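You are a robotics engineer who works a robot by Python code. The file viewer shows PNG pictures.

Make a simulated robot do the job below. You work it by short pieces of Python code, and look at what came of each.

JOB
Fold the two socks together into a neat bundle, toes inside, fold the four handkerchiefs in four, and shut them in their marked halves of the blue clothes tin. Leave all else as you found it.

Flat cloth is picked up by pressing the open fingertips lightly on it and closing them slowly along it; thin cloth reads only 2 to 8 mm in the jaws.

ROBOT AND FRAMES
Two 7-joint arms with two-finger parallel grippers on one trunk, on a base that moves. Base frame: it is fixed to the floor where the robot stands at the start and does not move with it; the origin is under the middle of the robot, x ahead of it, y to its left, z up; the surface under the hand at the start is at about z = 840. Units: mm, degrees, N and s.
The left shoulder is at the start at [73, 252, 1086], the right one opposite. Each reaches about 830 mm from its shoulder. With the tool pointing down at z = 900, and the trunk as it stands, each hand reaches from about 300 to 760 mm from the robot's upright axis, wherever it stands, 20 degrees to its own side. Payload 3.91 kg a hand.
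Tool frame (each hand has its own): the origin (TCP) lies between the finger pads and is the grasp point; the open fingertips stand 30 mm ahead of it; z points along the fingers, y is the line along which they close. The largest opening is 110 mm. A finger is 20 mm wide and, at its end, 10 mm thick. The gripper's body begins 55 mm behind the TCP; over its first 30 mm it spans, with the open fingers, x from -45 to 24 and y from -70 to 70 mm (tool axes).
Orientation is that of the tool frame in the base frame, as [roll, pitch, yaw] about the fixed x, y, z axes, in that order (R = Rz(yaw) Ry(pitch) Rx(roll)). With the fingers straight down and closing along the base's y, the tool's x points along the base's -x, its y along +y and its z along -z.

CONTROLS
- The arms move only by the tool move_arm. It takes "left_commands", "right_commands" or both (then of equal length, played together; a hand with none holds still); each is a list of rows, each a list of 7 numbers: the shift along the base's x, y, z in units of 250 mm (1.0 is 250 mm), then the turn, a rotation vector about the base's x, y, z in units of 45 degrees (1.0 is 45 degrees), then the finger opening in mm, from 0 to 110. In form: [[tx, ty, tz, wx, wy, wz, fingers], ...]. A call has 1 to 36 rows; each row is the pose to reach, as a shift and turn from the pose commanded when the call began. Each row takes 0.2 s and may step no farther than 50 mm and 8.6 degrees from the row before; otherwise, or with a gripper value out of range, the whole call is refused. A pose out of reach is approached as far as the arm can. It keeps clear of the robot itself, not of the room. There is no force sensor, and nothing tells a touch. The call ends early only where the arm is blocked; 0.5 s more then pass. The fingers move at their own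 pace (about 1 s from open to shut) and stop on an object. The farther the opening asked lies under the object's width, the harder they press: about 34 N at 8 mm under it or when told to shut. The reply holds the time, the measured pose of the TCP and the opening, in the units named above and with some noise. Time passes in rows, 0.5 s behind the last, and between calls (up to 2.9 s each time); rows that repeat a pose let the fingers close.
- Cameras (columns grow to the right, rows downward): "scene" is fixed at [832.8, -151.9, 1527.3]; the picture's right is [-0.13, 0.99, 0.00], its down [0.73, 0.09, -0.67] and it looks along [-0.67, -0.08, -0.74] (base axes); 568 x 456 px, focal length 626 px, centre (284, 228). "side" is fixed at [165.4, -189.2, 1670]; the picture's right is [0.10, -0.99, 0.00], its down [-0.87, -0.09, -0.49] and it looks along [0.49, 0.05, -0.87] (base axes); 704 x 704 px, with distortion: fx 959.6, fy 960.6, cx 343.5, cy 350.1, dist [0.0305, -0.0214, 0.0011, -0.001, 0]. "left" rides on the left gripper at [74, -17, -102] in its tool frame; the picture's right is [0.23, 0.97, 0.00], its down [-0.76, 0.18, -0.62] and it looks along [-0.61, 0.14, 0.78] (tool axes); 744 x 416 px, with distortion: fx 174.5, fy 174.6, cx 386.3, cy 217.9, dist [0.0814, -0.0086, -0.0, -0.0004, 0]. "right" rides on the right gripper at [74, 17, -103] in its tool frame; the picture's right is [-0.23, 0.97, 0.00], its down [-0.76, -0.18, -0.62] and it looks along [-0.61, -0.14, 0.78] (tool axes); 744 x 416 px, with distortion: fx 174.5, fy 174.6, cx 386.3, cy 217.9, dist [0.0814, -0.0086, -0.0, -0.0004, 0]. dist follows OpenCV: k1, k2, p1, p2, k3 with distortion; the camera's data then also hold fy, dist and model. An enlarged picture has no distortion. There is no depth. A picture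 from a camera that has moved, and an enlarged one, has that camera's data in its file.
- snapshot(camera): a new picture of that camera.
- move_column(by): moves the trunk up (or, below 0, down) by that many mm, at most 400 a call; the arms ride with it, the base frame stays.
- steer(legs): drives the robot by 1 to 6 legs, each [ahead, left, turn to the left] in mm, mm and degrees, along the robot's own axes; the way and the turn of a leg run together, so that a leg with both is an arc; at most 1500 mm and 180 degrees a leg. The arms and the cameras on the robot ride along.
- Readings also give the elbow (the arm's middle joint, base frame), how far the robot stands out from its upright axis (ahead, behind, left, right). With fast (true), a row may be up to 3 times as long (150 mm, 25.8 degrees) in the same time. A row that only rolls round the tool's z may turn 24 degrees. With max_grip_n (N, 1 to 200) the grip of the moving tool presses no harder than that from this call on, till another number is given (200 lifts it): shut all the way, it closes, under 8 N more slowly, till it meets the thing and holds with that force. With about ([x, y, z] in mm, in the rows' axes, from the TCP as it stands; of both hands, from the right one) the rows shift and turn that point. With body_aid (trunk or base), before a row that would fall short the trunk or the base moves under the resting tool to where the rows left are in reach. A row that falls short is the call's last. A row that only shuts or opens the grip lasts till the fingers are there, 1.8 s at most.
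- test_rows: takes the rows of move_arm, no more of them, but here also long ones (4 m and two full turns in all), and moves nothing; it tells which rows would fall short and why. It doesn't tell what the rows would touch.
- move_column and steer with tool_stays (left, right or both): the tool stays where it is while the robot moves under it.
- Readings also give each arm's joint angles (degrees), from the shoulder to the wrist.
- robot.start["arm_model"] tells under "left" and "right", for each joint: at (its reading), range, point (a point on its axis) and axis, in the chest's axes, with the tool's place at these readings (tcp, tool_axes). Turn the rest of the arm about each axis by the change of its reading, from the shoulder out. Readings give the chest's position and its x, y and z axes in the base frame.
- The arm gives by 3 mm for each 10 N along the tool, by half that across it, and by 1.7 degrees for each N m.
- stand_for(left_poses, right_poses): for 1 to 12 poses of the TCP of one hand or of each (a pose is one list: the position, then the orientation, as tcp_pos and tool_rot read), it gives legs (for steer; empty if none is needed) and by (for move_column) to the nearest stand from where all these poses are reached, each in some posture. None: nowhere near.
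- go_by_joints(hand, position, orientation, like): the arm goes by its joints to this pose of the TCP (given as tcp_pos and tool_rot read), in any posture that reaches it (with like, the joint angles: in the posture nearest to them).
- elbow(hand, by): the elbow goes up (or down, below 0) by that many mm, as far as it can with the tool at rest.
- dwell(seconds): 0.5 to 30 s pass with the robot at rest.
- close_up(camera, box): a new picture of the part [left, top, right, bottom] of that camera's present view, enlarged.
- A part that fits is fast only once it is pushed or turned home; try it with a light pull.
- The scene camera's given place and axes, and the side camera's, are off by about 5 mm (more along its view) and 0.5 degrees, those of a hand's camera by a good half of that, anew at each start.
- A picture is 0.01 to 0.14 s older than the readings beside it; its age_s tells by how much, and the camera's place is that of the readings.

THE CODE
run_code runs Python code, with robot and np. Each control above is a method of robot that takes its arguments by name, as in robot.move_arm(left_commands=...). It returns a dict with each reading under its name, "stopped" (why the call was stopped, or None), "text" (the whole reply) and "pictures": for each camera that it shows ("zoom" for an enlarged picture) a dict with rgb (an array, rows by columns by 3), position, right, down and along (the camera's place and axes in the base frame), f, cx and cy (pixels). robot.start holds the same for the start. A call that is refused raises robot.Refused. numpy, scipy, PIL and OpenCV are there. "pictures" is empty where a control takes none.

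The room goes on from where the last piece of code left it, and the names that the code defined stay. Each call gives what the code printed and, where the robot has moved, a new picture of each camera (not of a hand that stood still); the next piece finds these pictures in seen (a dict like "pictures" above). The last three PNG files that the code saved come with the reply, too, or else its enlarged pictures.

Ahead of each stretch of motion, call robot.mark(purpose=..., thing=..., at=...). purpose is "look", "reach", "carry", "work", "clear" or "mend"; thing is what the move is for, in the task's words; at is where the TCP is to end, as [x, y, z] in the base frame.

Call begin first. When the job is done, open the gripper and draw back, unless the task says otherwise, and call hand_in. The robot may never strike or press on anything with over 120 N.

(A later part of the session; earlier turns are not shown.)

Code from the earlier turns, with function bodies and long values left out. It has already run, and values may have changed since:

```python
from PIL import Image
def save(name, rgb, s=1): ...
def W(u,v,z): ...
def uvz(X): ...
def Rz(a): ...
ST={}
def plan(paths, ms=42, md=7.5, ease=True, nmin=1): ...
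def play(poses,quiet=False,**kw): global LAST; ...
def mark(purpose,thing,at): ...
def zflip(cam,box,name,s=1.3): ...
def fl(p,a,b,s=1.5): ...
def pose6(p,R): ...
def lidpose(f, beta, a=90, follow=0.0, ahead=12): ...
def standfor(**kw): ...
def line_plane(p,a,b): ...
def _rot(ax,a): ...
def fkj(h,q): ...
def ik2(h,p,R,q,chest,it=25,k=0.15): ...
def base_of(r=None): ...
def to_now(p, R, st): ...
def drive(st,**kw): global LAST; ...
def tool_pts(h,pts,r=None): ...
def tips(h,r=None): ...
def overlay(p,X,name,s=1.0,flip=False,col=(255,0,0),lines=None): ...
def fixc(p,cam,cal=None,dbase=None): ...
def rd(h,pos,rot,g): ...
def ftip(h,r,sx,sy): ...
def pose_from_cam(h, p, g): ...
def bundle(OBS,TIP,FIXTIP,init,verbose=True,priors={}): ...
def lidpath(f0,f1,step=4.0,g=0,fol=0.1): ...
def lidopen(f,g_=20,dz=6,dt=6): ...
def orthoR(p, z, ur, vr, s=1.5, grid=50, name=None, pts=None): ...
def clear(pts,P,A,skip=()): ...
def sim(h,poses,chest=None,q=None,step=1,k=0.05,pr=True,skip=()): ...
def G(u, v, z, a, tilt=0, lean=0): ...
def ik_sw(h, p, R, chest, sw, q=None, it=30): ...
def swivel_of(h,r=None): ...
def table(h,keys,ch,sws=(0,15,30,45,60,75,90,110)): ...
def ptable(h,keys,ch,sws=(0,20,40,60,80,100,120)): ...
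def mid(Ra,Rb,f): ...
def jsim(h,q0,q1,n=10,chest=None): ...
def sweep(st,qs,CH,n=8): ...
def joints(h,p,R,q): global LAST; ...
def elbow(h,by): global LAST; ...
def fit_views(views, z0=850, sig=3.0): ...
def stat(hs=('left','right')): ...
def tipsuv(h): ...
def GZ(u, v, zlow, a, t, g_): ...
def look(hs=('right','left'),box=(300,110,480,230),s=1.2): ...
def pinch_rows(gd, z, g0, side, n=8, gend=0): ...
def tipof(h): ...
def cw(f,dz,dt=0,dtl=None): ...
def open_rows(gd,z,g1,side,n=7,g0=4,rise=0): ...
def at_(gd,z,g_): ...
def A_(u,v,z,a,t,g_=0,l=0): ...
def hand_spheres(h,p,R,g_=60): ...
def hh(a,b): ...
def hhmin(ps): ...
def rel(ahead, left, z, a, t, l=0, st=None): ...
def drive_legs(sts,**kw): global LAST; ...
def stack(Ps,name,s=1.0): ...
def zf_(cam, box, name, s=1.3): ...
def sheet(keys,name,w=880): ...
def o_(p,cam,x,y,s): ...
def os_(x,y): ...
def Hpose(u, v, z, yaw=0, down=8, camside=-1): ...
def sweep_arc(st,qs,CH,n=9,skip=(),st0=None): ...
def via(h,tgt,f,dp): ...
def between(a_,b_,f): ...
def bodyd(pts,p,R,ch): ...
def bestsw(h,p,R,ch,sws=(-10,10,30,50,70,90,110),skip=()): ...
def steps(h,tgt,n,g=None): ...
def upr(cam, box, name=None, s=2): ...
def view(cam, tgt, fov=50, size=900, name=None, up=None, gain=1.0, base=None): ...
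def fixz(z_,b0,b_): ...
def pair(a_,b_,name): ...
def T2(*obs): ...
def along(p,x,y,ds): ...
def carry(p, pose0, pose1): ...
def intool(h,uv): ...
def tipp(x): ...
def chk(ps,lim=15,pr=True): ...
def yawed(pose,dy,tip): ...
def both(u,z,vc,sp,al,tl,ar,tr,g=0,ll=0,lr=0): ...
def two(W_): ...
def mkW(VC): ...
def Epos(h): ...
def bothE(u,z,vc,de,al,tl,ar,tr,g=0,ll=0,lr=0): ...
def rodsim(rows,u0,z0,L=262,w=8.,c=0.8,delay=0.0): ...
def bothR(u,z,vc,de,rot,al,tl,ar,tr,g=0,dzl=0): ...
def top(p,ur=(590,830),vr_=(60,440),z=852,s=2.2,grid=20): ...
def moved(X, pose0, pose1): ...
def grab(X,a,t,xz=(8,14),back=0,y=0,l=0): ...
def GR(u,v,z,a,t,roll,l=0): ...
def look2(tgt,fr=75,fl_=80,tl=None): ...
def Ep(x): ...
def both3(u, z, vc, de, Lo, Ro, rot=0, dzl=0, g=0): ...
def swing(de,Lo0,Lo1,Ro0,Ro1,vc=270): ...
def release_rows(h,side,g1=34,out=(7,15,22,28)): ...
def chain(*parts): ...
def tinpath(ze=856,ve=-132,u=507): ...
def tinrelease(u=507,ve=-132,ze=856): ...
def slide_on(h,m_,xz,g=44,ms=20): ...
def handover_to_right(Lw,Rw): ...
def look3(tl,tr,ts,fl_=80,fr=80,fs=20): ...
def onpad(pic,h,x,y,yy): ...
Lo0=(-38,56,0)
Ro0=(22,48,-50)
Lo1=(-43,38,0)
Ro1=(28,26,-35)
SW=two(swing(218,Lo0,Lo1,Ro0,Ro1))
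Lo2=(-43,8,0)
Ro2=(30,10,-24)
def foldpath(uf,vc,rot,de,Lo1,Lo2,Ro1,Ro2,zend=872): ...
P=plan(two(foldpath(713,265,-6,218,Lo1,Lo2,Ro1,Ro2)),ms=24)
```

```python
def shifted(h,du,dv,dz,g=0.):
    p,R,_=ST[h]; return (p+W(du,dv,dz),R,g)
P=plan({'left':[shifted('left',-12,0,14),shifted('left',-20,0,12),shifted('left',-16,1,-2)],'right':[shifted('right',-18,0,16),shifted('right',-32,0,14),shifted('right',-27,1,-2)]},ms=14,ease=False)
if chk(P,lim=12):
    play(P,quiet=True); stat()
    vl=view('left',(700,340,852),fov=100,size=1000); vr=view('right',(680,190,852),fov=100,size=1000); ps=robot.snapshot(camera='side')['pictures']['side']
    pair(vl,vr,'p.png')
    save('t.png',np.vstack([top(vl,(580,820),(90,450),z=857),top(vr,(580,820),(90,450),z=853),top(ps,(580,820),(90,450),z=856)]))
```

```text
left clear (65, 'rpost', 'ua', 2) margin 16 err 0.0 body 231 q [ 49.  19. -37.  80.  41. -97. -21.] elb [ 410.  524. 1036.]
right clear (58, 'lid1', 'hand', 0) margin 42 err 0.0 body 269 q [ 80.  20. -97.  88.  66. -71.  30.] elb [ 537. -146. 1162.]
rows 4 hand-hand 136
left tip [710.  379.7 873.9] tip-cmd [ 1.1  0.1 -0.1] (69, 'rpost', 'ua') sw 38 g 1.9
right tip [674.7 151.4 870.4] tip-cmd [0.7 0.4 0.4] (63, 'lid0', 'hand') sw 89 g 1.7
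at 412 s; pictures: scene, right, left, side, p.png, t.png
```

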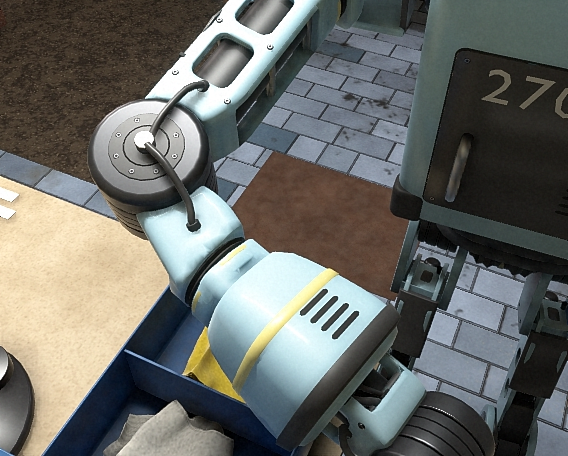

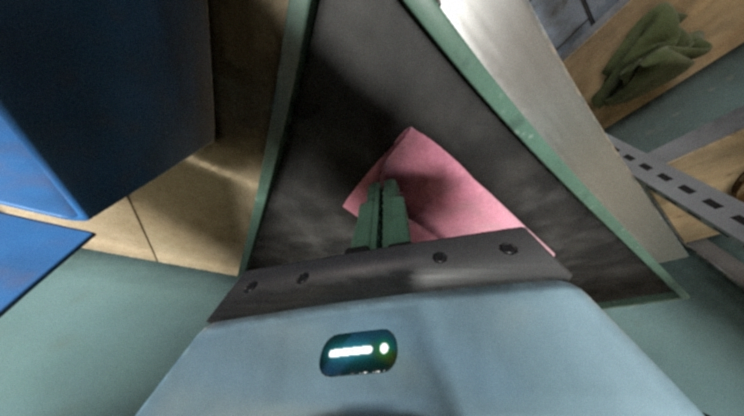

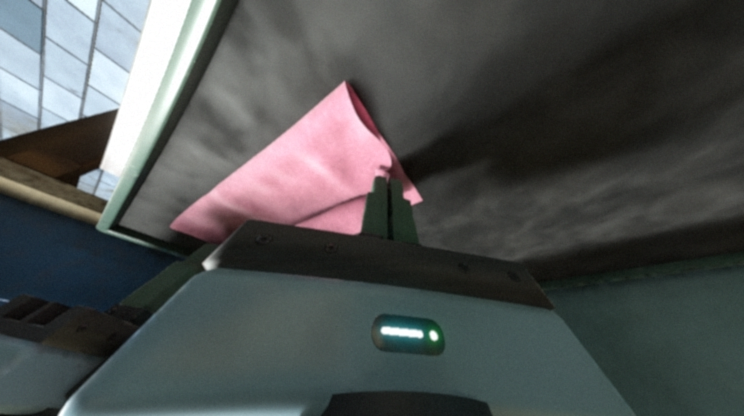

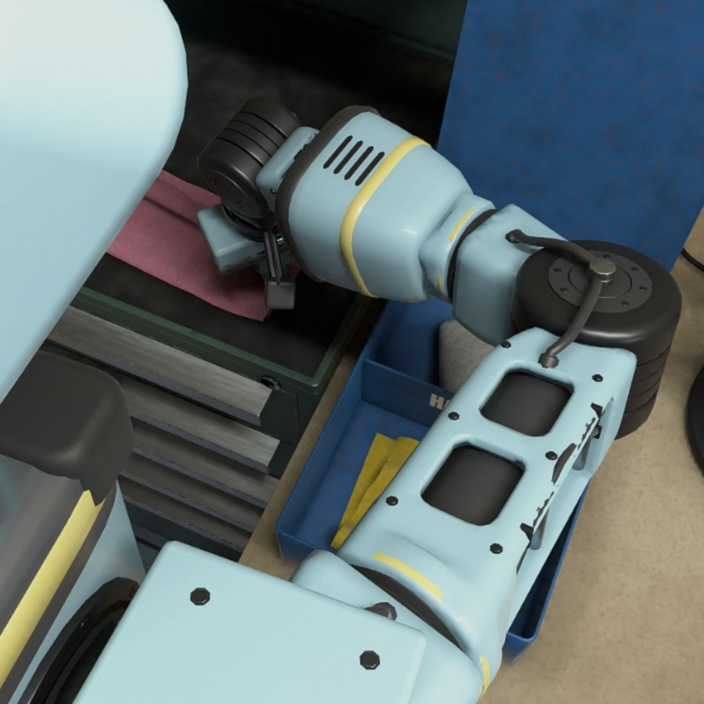

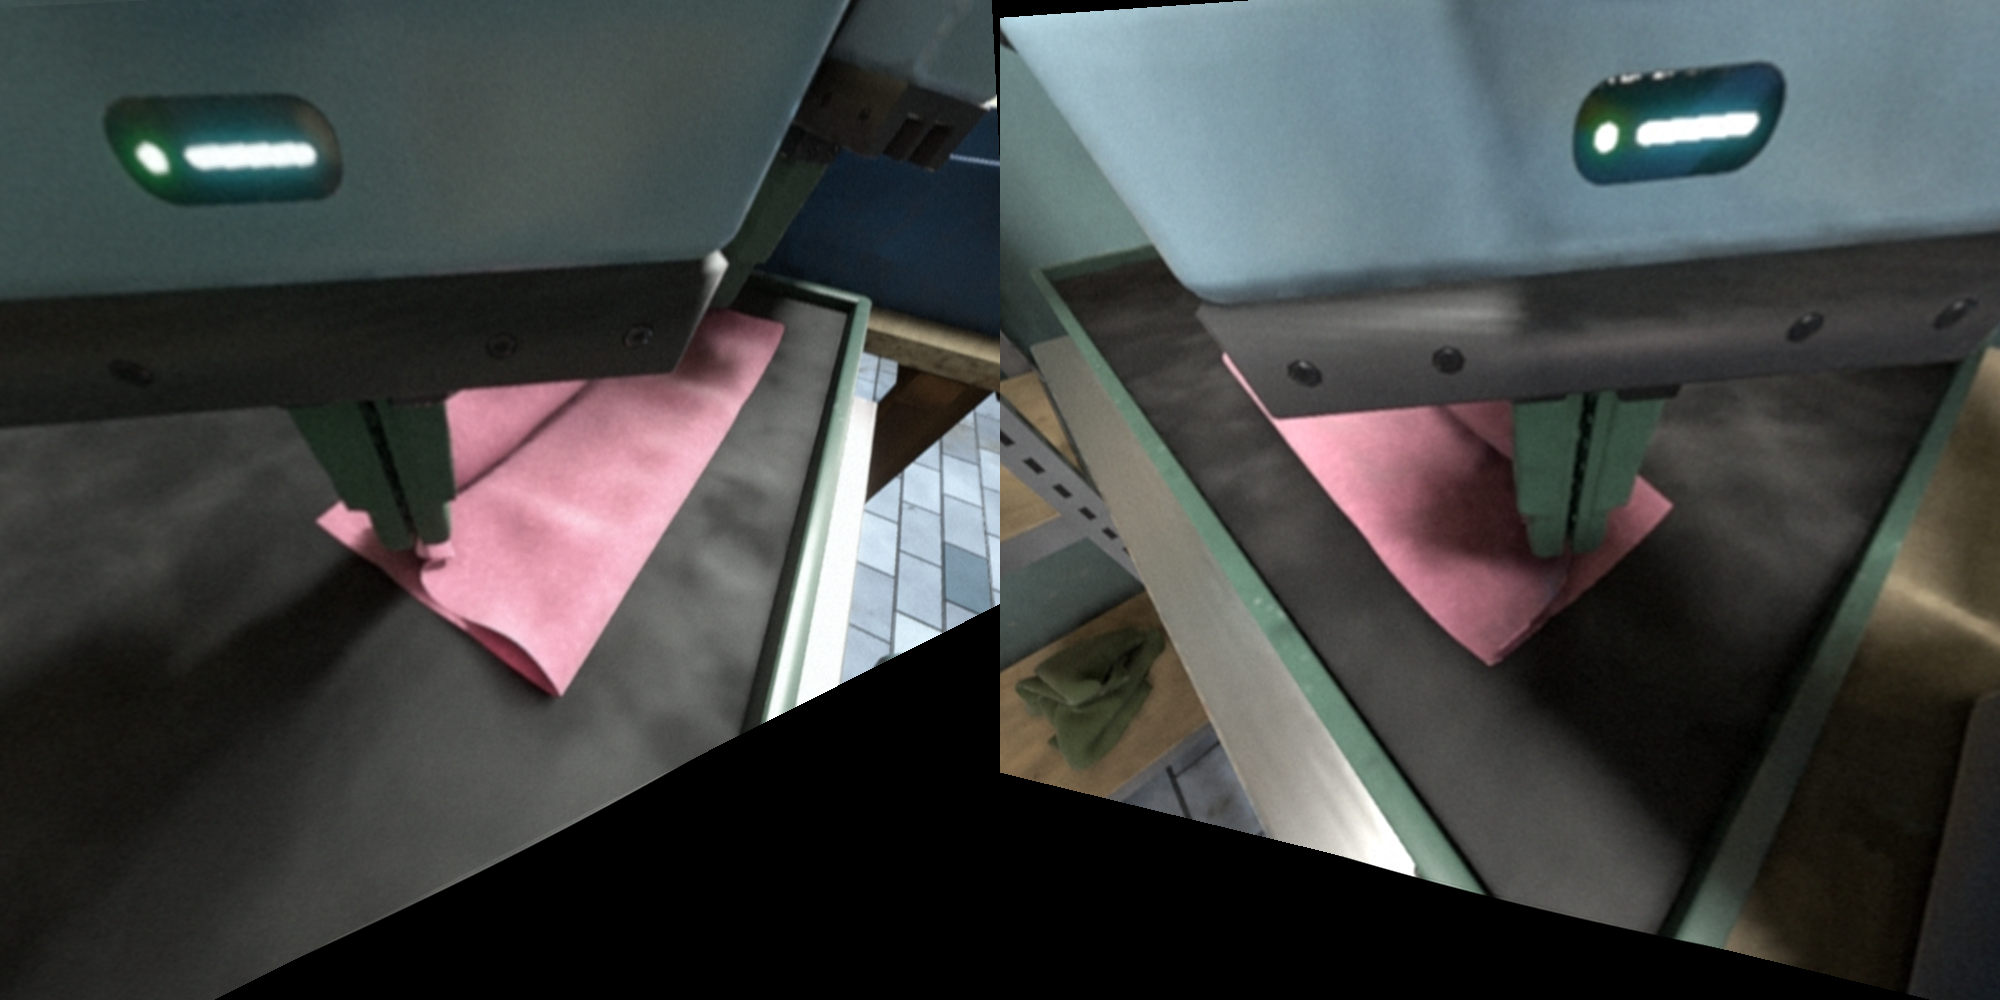

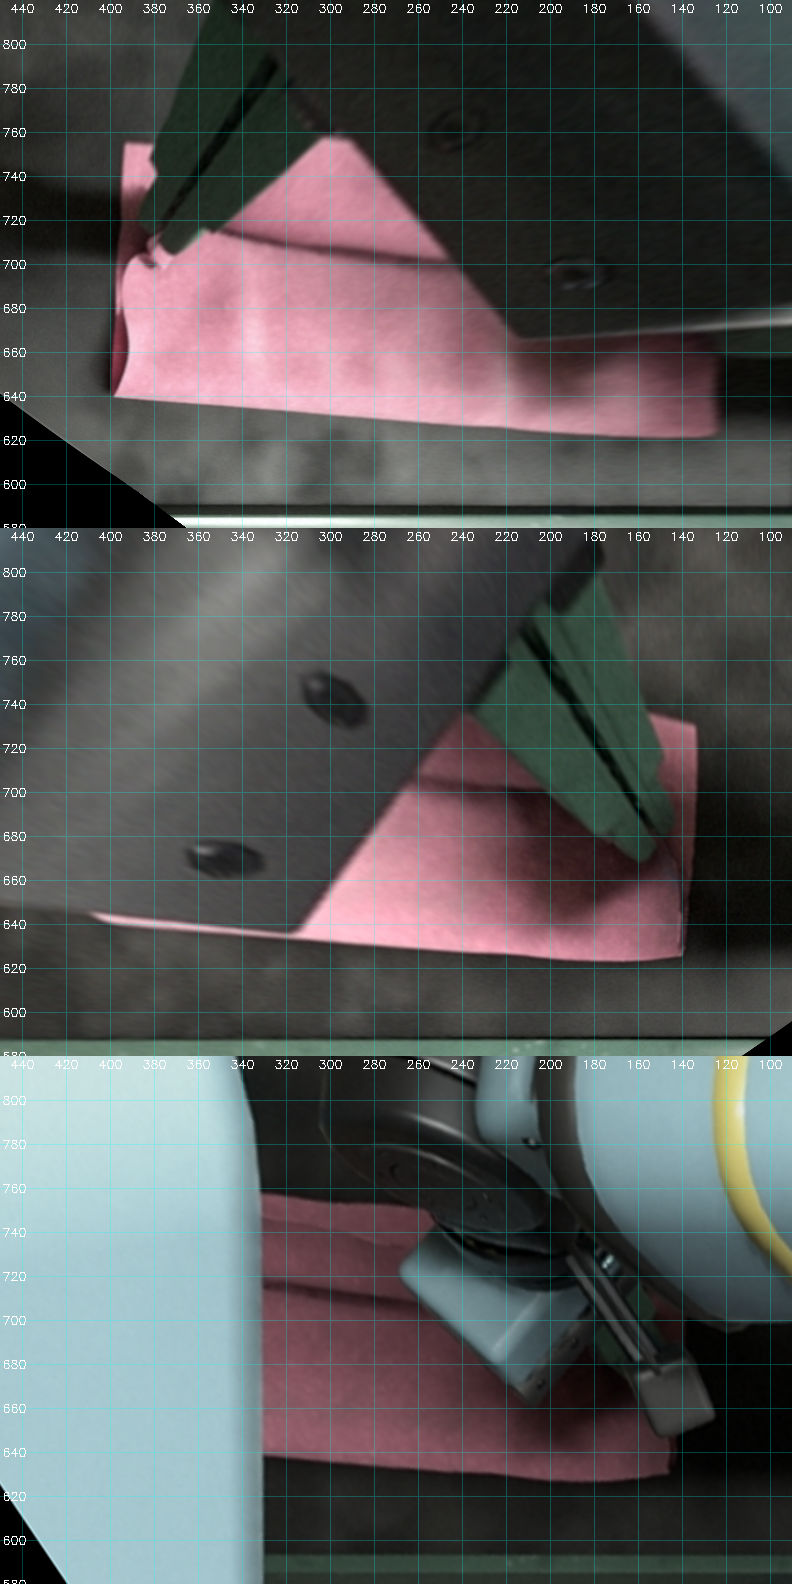

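```python
a0=view('left',(715,300,875),fov=50,size=900,gain=1.2); a1=view('side',(715,300,870),fov=10,size=900,gain=1.6); pair(a0,a1,'p.png')
print(uvz(a0['position']),uvz(a1['position']),Epos('left'),Epos('right'))
```

```text
[637.6 437.  996.4] [ 216.9 -127.2 1669. ] [715.1 374.  891.2] [678.7 157.7 887.8]
at 412 s; pictures: p.png
```

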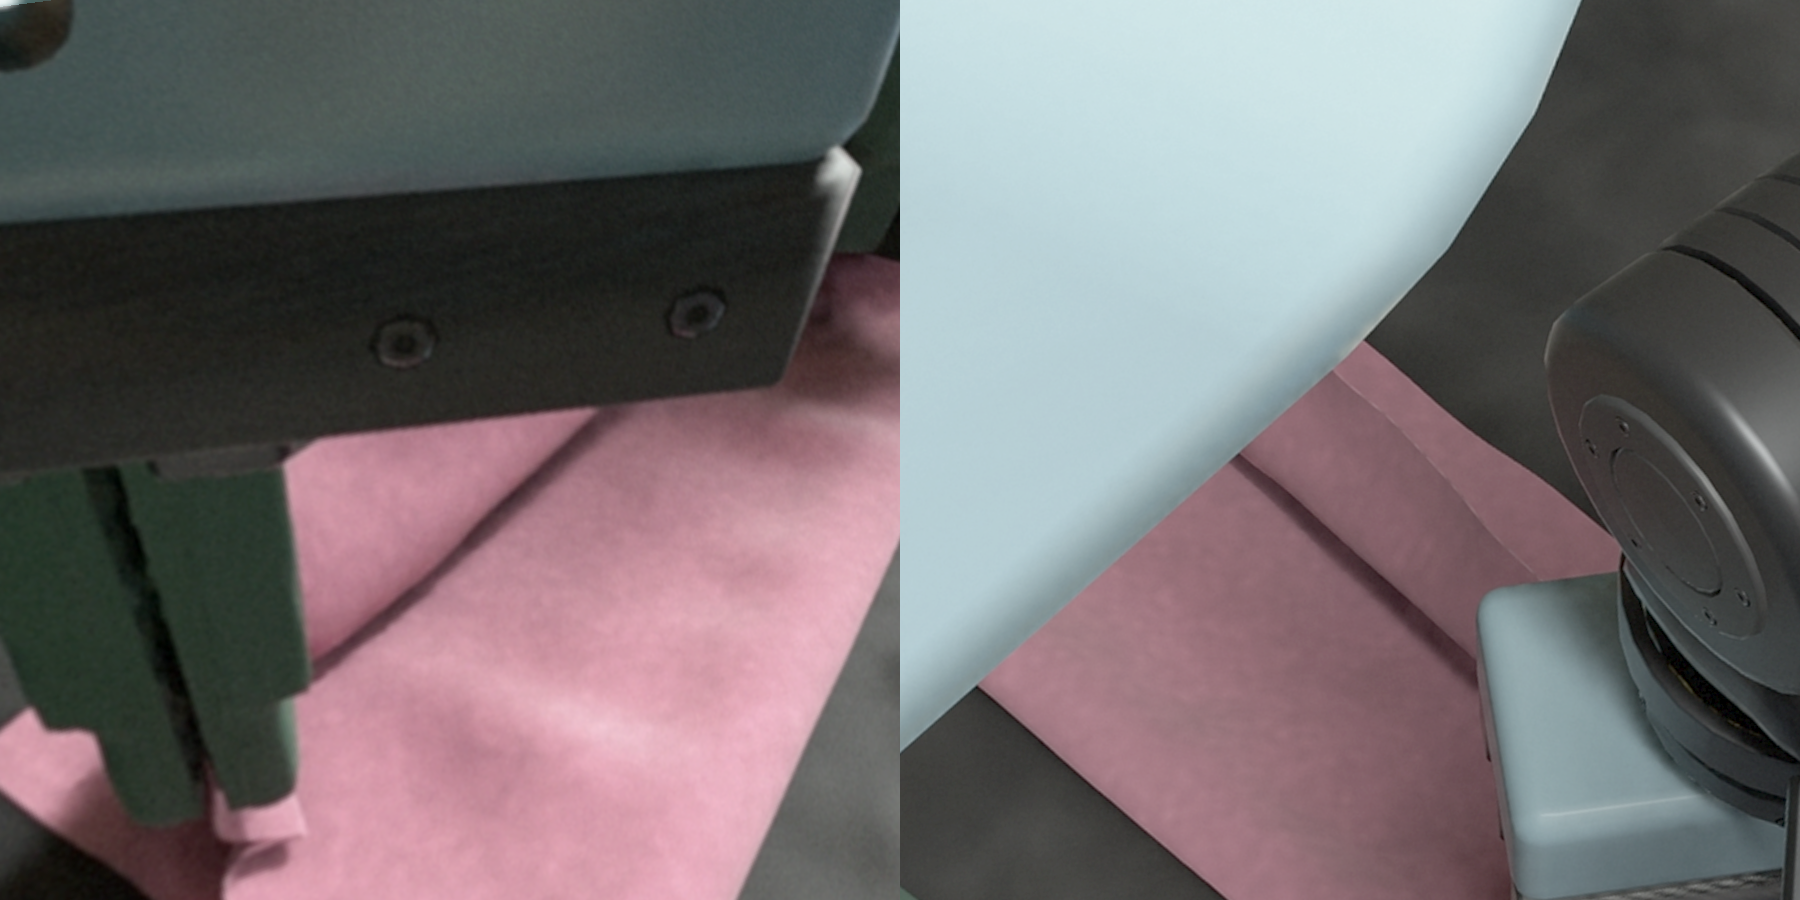

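```python
a0=view('right',(720,138,853),fov=22,size=900,gain=1.4); a1=view('right',(655,145,860),fov=34,size=900,gain=1.5); pair(a0,a1,'p.png')
```

```text
at 412 s; pictures: p.png
```

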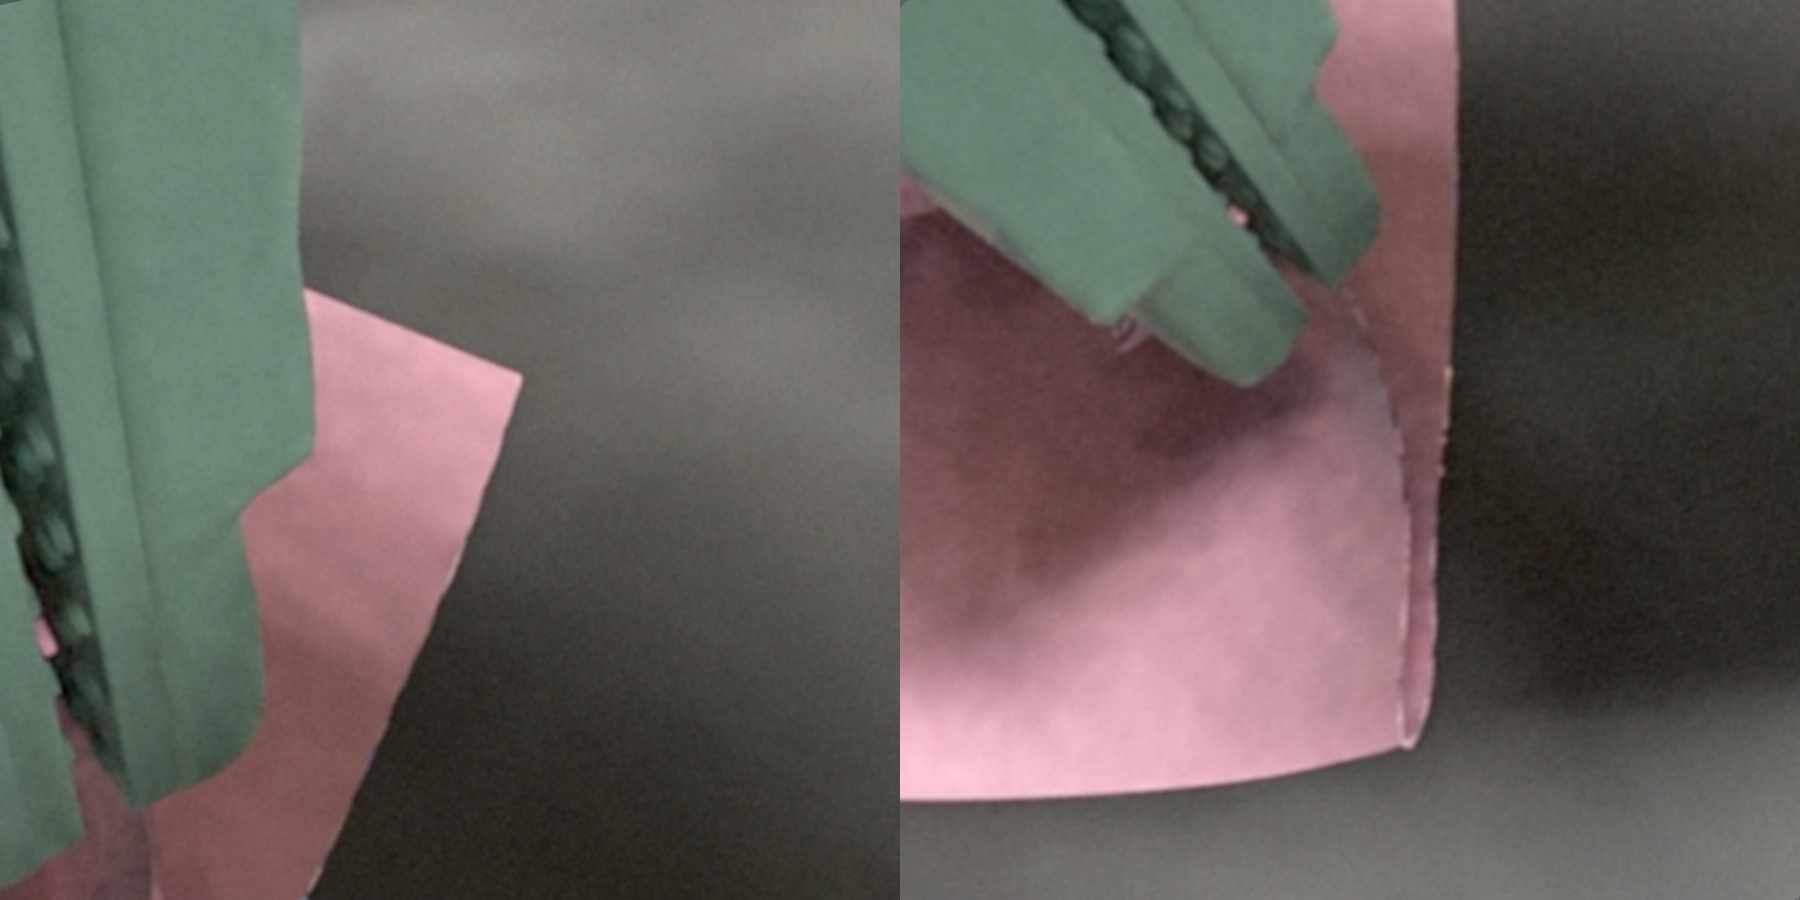

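```python
def tipto(h,u,v,z,g=0.):
    R=ST[h][1]; return (W(u,v,z)-R.as_matrix()[:,2]*30,R,g)
Lw=[(690,379,915),(645,380,945),(628,380,935),(680,380,915),(704,380,892),(712,380,874)]
Rw=[(660,151,908),(618,152,936),(600,152,924),(650,152,908),(675,151,887),(683,151,870)]
P=plan({'left':[tipto('left',*x) for x in Lw],'right':[tipto('right',*x) for x in Rw]},ms=22)
if chk(P,lim=12):
    mark('mend','pink handkerchief',P['right'][-1][0])
    play(P,quiet=True); stat()
    vl=view('left',(700,340,852),fov=100,size=1000); vr=view('right',(680,190,852),fov=100,size=1000); ps=robot.snapshot(camera='side')['pictures']['side']
    pair(vl,vr,'p.png')
    save('t.png',np.vstack([top(vl,(580,820),(90,450),z=857),top(vr,(580,820),(90,450),z=853),top(ps,(580,820),(90,450),z=856)]))
```

```text
left clear (29, 'rb3', 'ua', 5) margin 7 err 0.0 body 232 q [ 53.  22. -44.  79.  47. -94. -18.] elb [ 418.  540. 1053.]
right clear (60, 'lid0', 'hand', 11) margin 36 err 0.0 body 238 q [ 81.  19. -97.  86.  67. -70.  28.] elb [ 539. -143. 1164.]
rows 12 hand-hand 135
left tip [713.3 380.3 874. ] tip-cmd [ 1.3  0.3 -0. ] (39, 'rpost', 'ua') sw 51 g 1.9
right tip [683.5 151.7 869.8] tip-cmd [ 0.5  0.7 -0.2] (61, 'lid0', 'hand') sw 89 g 1.7
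at 414 s; pictures: scene, right, side, p.png, t.png
```

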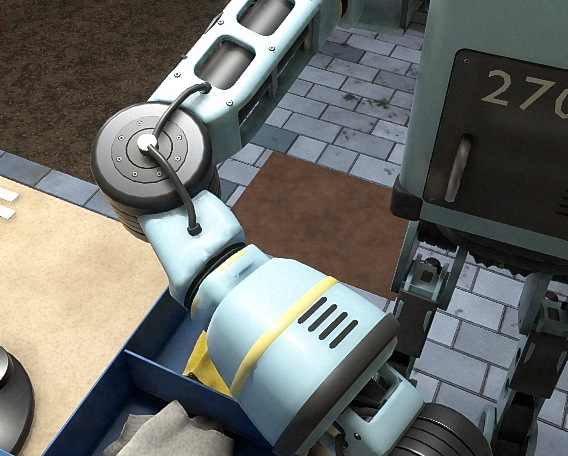

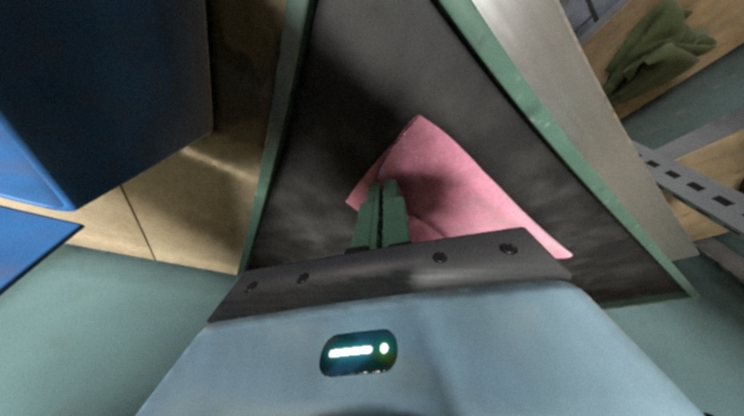

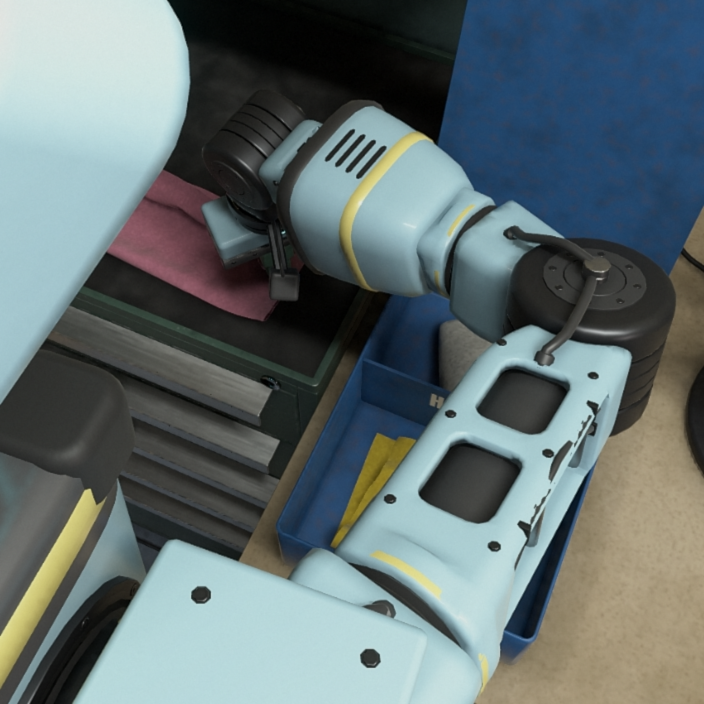

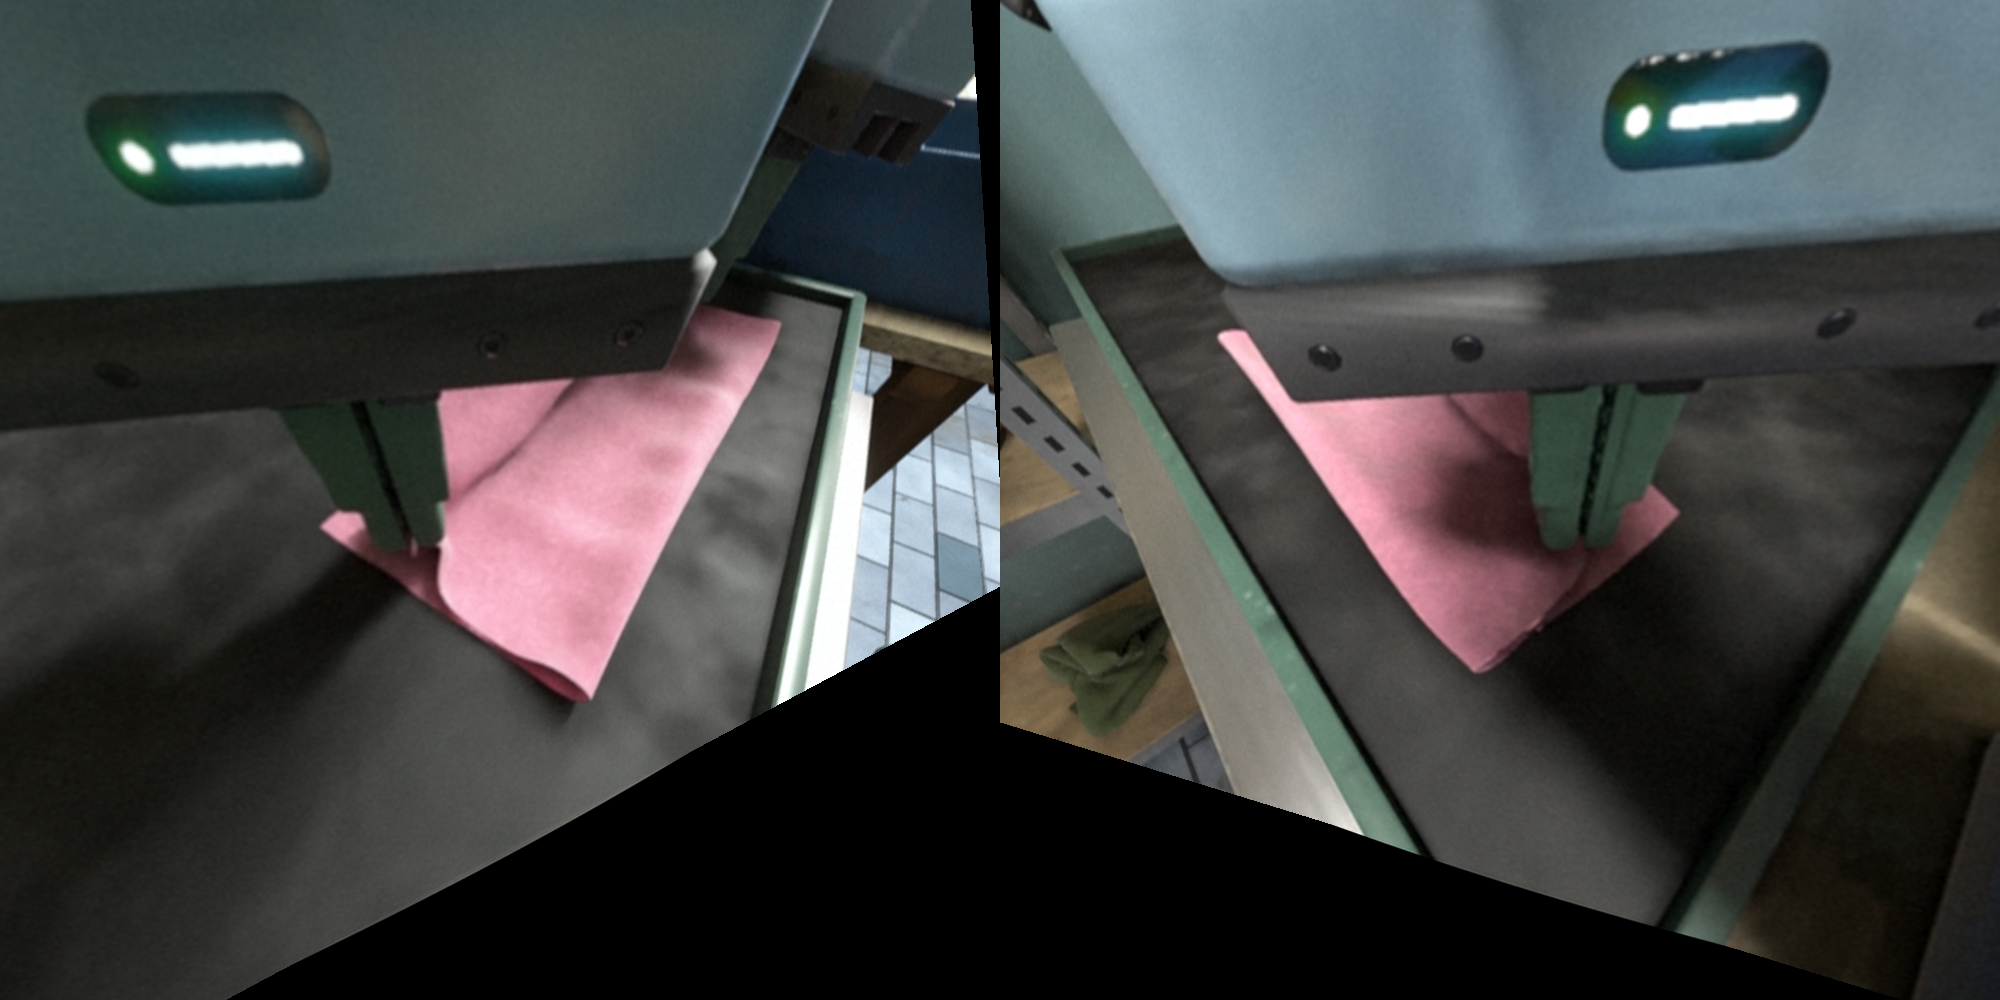

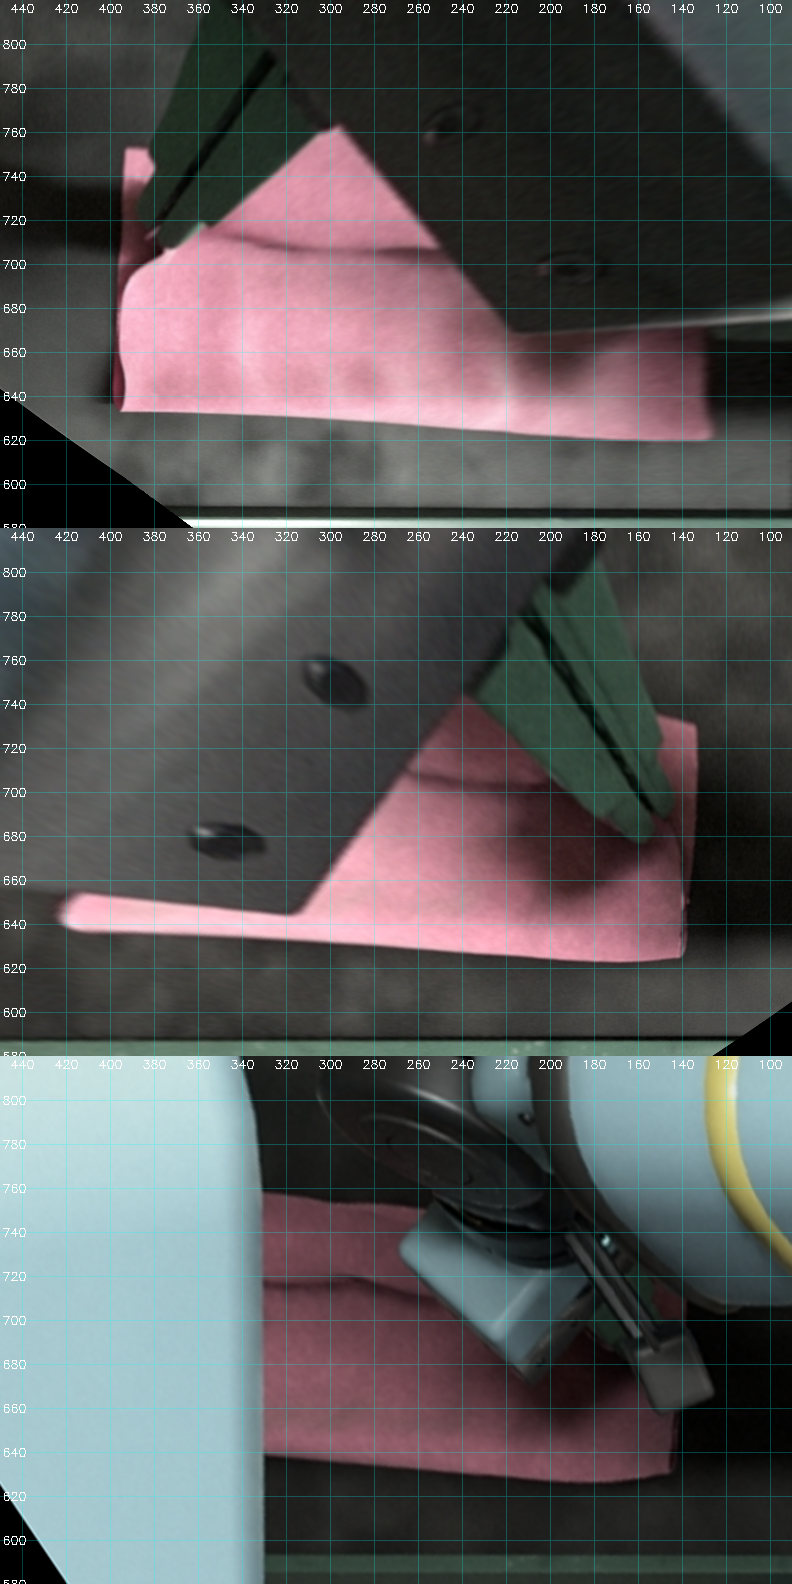

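```python
def swing(de,Lo0,Lo1,Ro0,Ro1,vc=270,rot=0,du=0):
    ks=[(770,1125),(762,1098),(670,1020),(588,945),(545,908),(530,898)]; fs=[0.1,0.2,0.45,0.75,0.95,1]
    return [both3(u+du*f,z,vc,de,np.array(Lo0)+(np.array(Lo1)-Lo0)*f,np.array(Ro0)+(np.array(Ro1)-Ro0)*f,rot*min(1,f*1.5)) for (u,z),f in zip(ks,fs)]
elb=swivel_of('left')
mark('mend','pink handkerchief',W(650,160,1150))
elbow('left',-35)
mid=lambda f:(np.array(Lo2)+(np.array(Lo0)-Lo2)*f,np.array(Ro2)+(np.array(Ro0)-Ro2)*f)
W_=[both3(665,930,266,218,*mid(.2),-5),both3(650,1010,268,218,*mid(.5),-3),both3(650,1150,270,220,Lo0,Ro0,0,12)]
P=plan(two(W_),ms=36)
SW=two(swing(220,Lo0,Lo1,Ro0,Ro1,rot=5,du=8))
if chk(chain(lambda:P,lambda:plan(SW,ms=25,ease=False)),lim=12):
    play(P,quiet=True); stat()
```

```text
t 415.6 stopped None base [239.4, 93.5, -13.9] chest [226.5, 98.3, 1261.6] travel [-513.0, 2.0] out [580.0, 280.0, 410.0, 400.0]
left uvz [710.1 383.1 902.6] cmd [709.3 383.2 903.7] rot [179.8, 7.9, 112.8] g 1.9 elb [ 410.  512. 1031.] q [ 48.  16. -34.  78.  37. -98. -24.]
swivel 35
left clear (50, 'rb3', 'fa', 9) margin 10 err 0.0 body 183 q [ -2.  30. -10. 134.  37. -77. -11.] elb [155. 576. 967.]
right clear (50, 'wshelf', 'hand', 15) margin 15 err 0.0 body 166 q [  79.   28. -104.  125.   38.  -75.   43.] elb [ 521. -195. 1155.]
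rows 29 hand-hand 140
left tip [ 651.   375.1 1162. ] tip-cmd [ 1.  -0.1 -0. ] (49, 'rb3', 'fa') sw 23 g 1.9
right tip [ 650.7  157.  1149.4] tip-cmd [ 0.7  1.3 -0.6] (77, 'fan', 'ua') sw 95 g 1.7
at 418 s; pictures: scene, right, left, side
```

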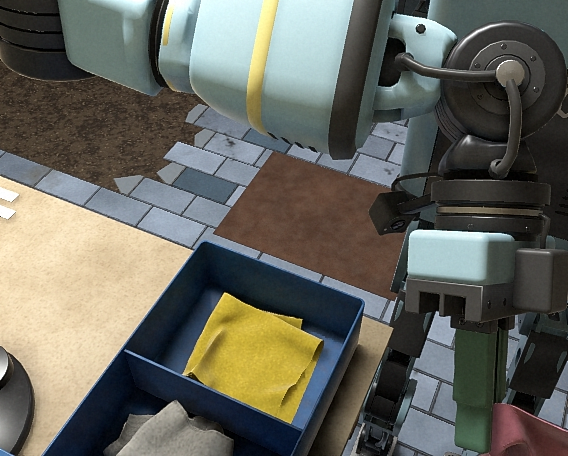

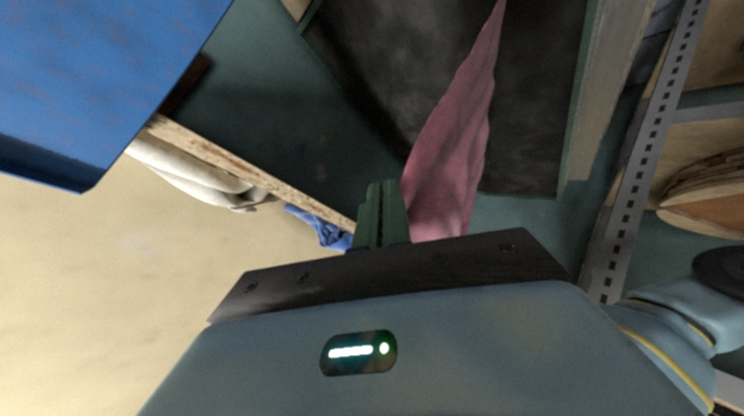

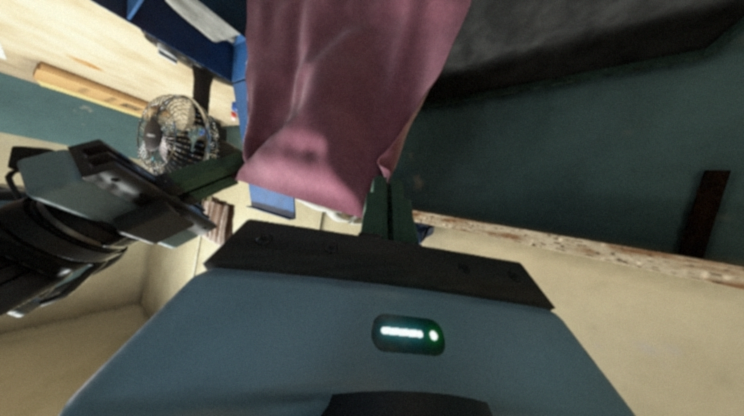

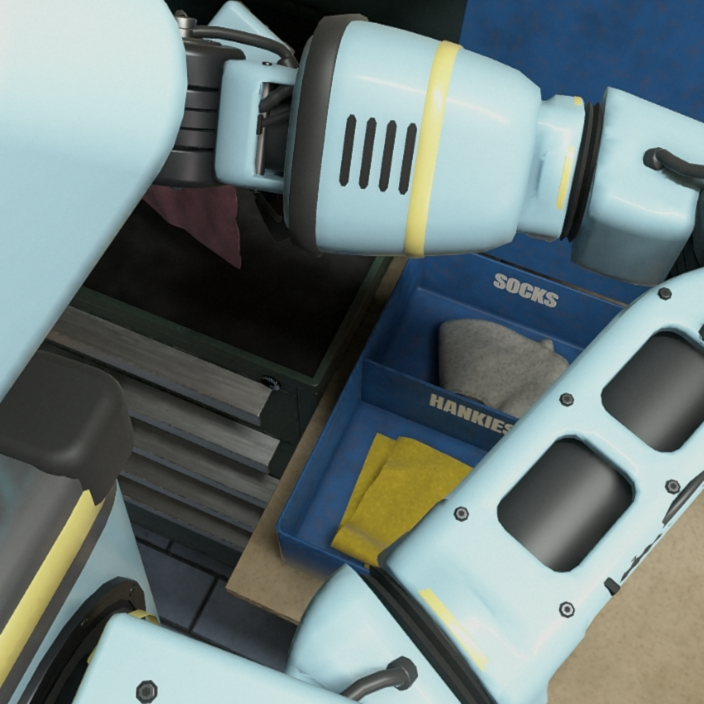

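```python
Rv,Lv=look2((655,270,1060),105,95)
print(np.linalg.norm(Epos('left')-Epos('right')),Epos('left'),Epos('right'))
```

```text
218.99803649777908 [ 645.   379.8 1179.2] [ 640.8  161.3 1164.9]
at 421 s; pictures: p.png
```

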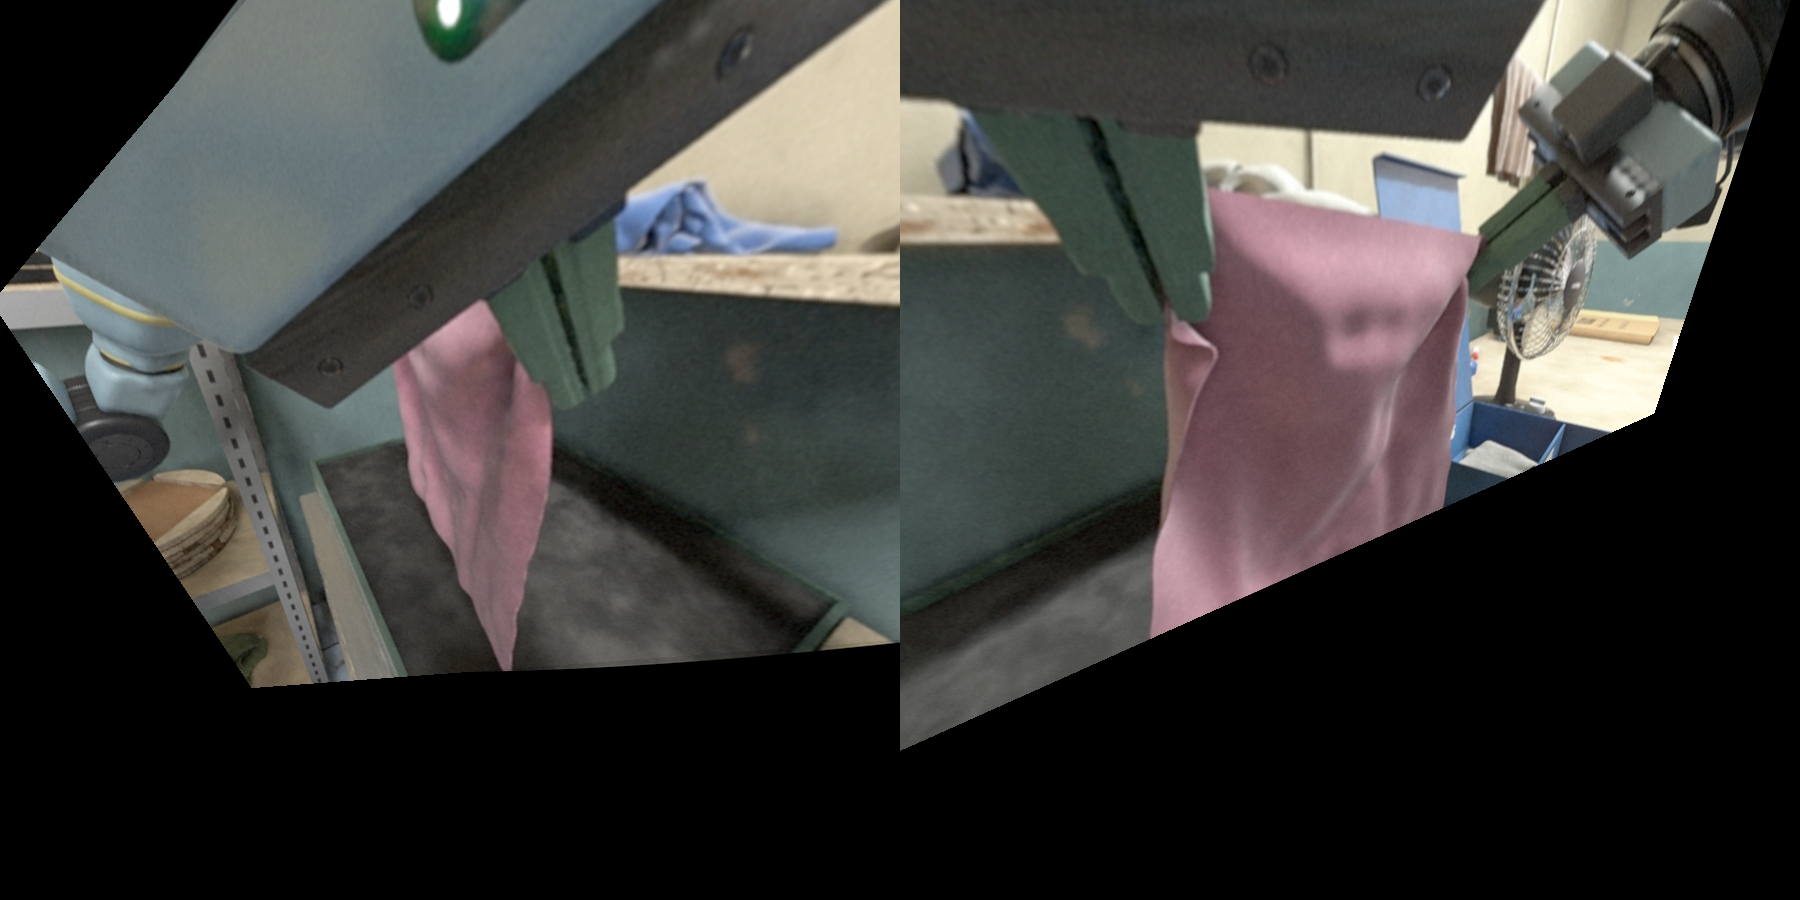

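```python
import inspect
print(chk(plan(SW,ms=25,ease=False),lim=12))
print(stat())
```

```text
left clear (50, 'rpost', 'ua', 2) margin 10 err 0.0 body 184 q [ -2.  30. -11. 134.  37. -77. -11.] elb [155. 577. 967.]
right clear (50, 'wshelf', 'hand', 5) margin 19 err 0.0 body 166 q [  79.   28. -105.  125.   38.  -74.   43.] elb [ 522. -195. 1157.]
rows 19 hand-hand 160
True
left tip [ 651.   375.1 1162. ] tip-cmd [ 1.  -0.1 -0. ] (49, 'rb3', 'fa') sw 23 g 1.9
right tip [ 650.7  157.  1149.4] tip-cmd [ 0.7  1.3 -0.6] (77, 'fan', 'ua') sw 95 g 1.7
None
at 421 s; pictures: none, as the robot has not moved
```

```python
ps=plan(SW,ms=25,ease=False)
mark('work','pink handkerchief: lay it flat on the mat',SW['right'][-1][0])
r=play(ps,quiet=True,fast=True); stat()
s=robot.snapshot(camera='side')['pictures']['side']
Image.fromarray(top(s,(500,830),(80,440),852,2.4)).save('t.png')
```

```text
left tip [529.3 378.5 898.1] tip-cmd [0.8 0.3 0.1] (65, 'rb3', 'ua') sw 36 g 1.9
right tip [547.7 155.9 898.5] tip-cmd [-0.3  0.6  0.5] (70, 'tin', 'hand') sw 87 g 1.7
at 425 s; pictures: scene, right, left, side, t.png
```

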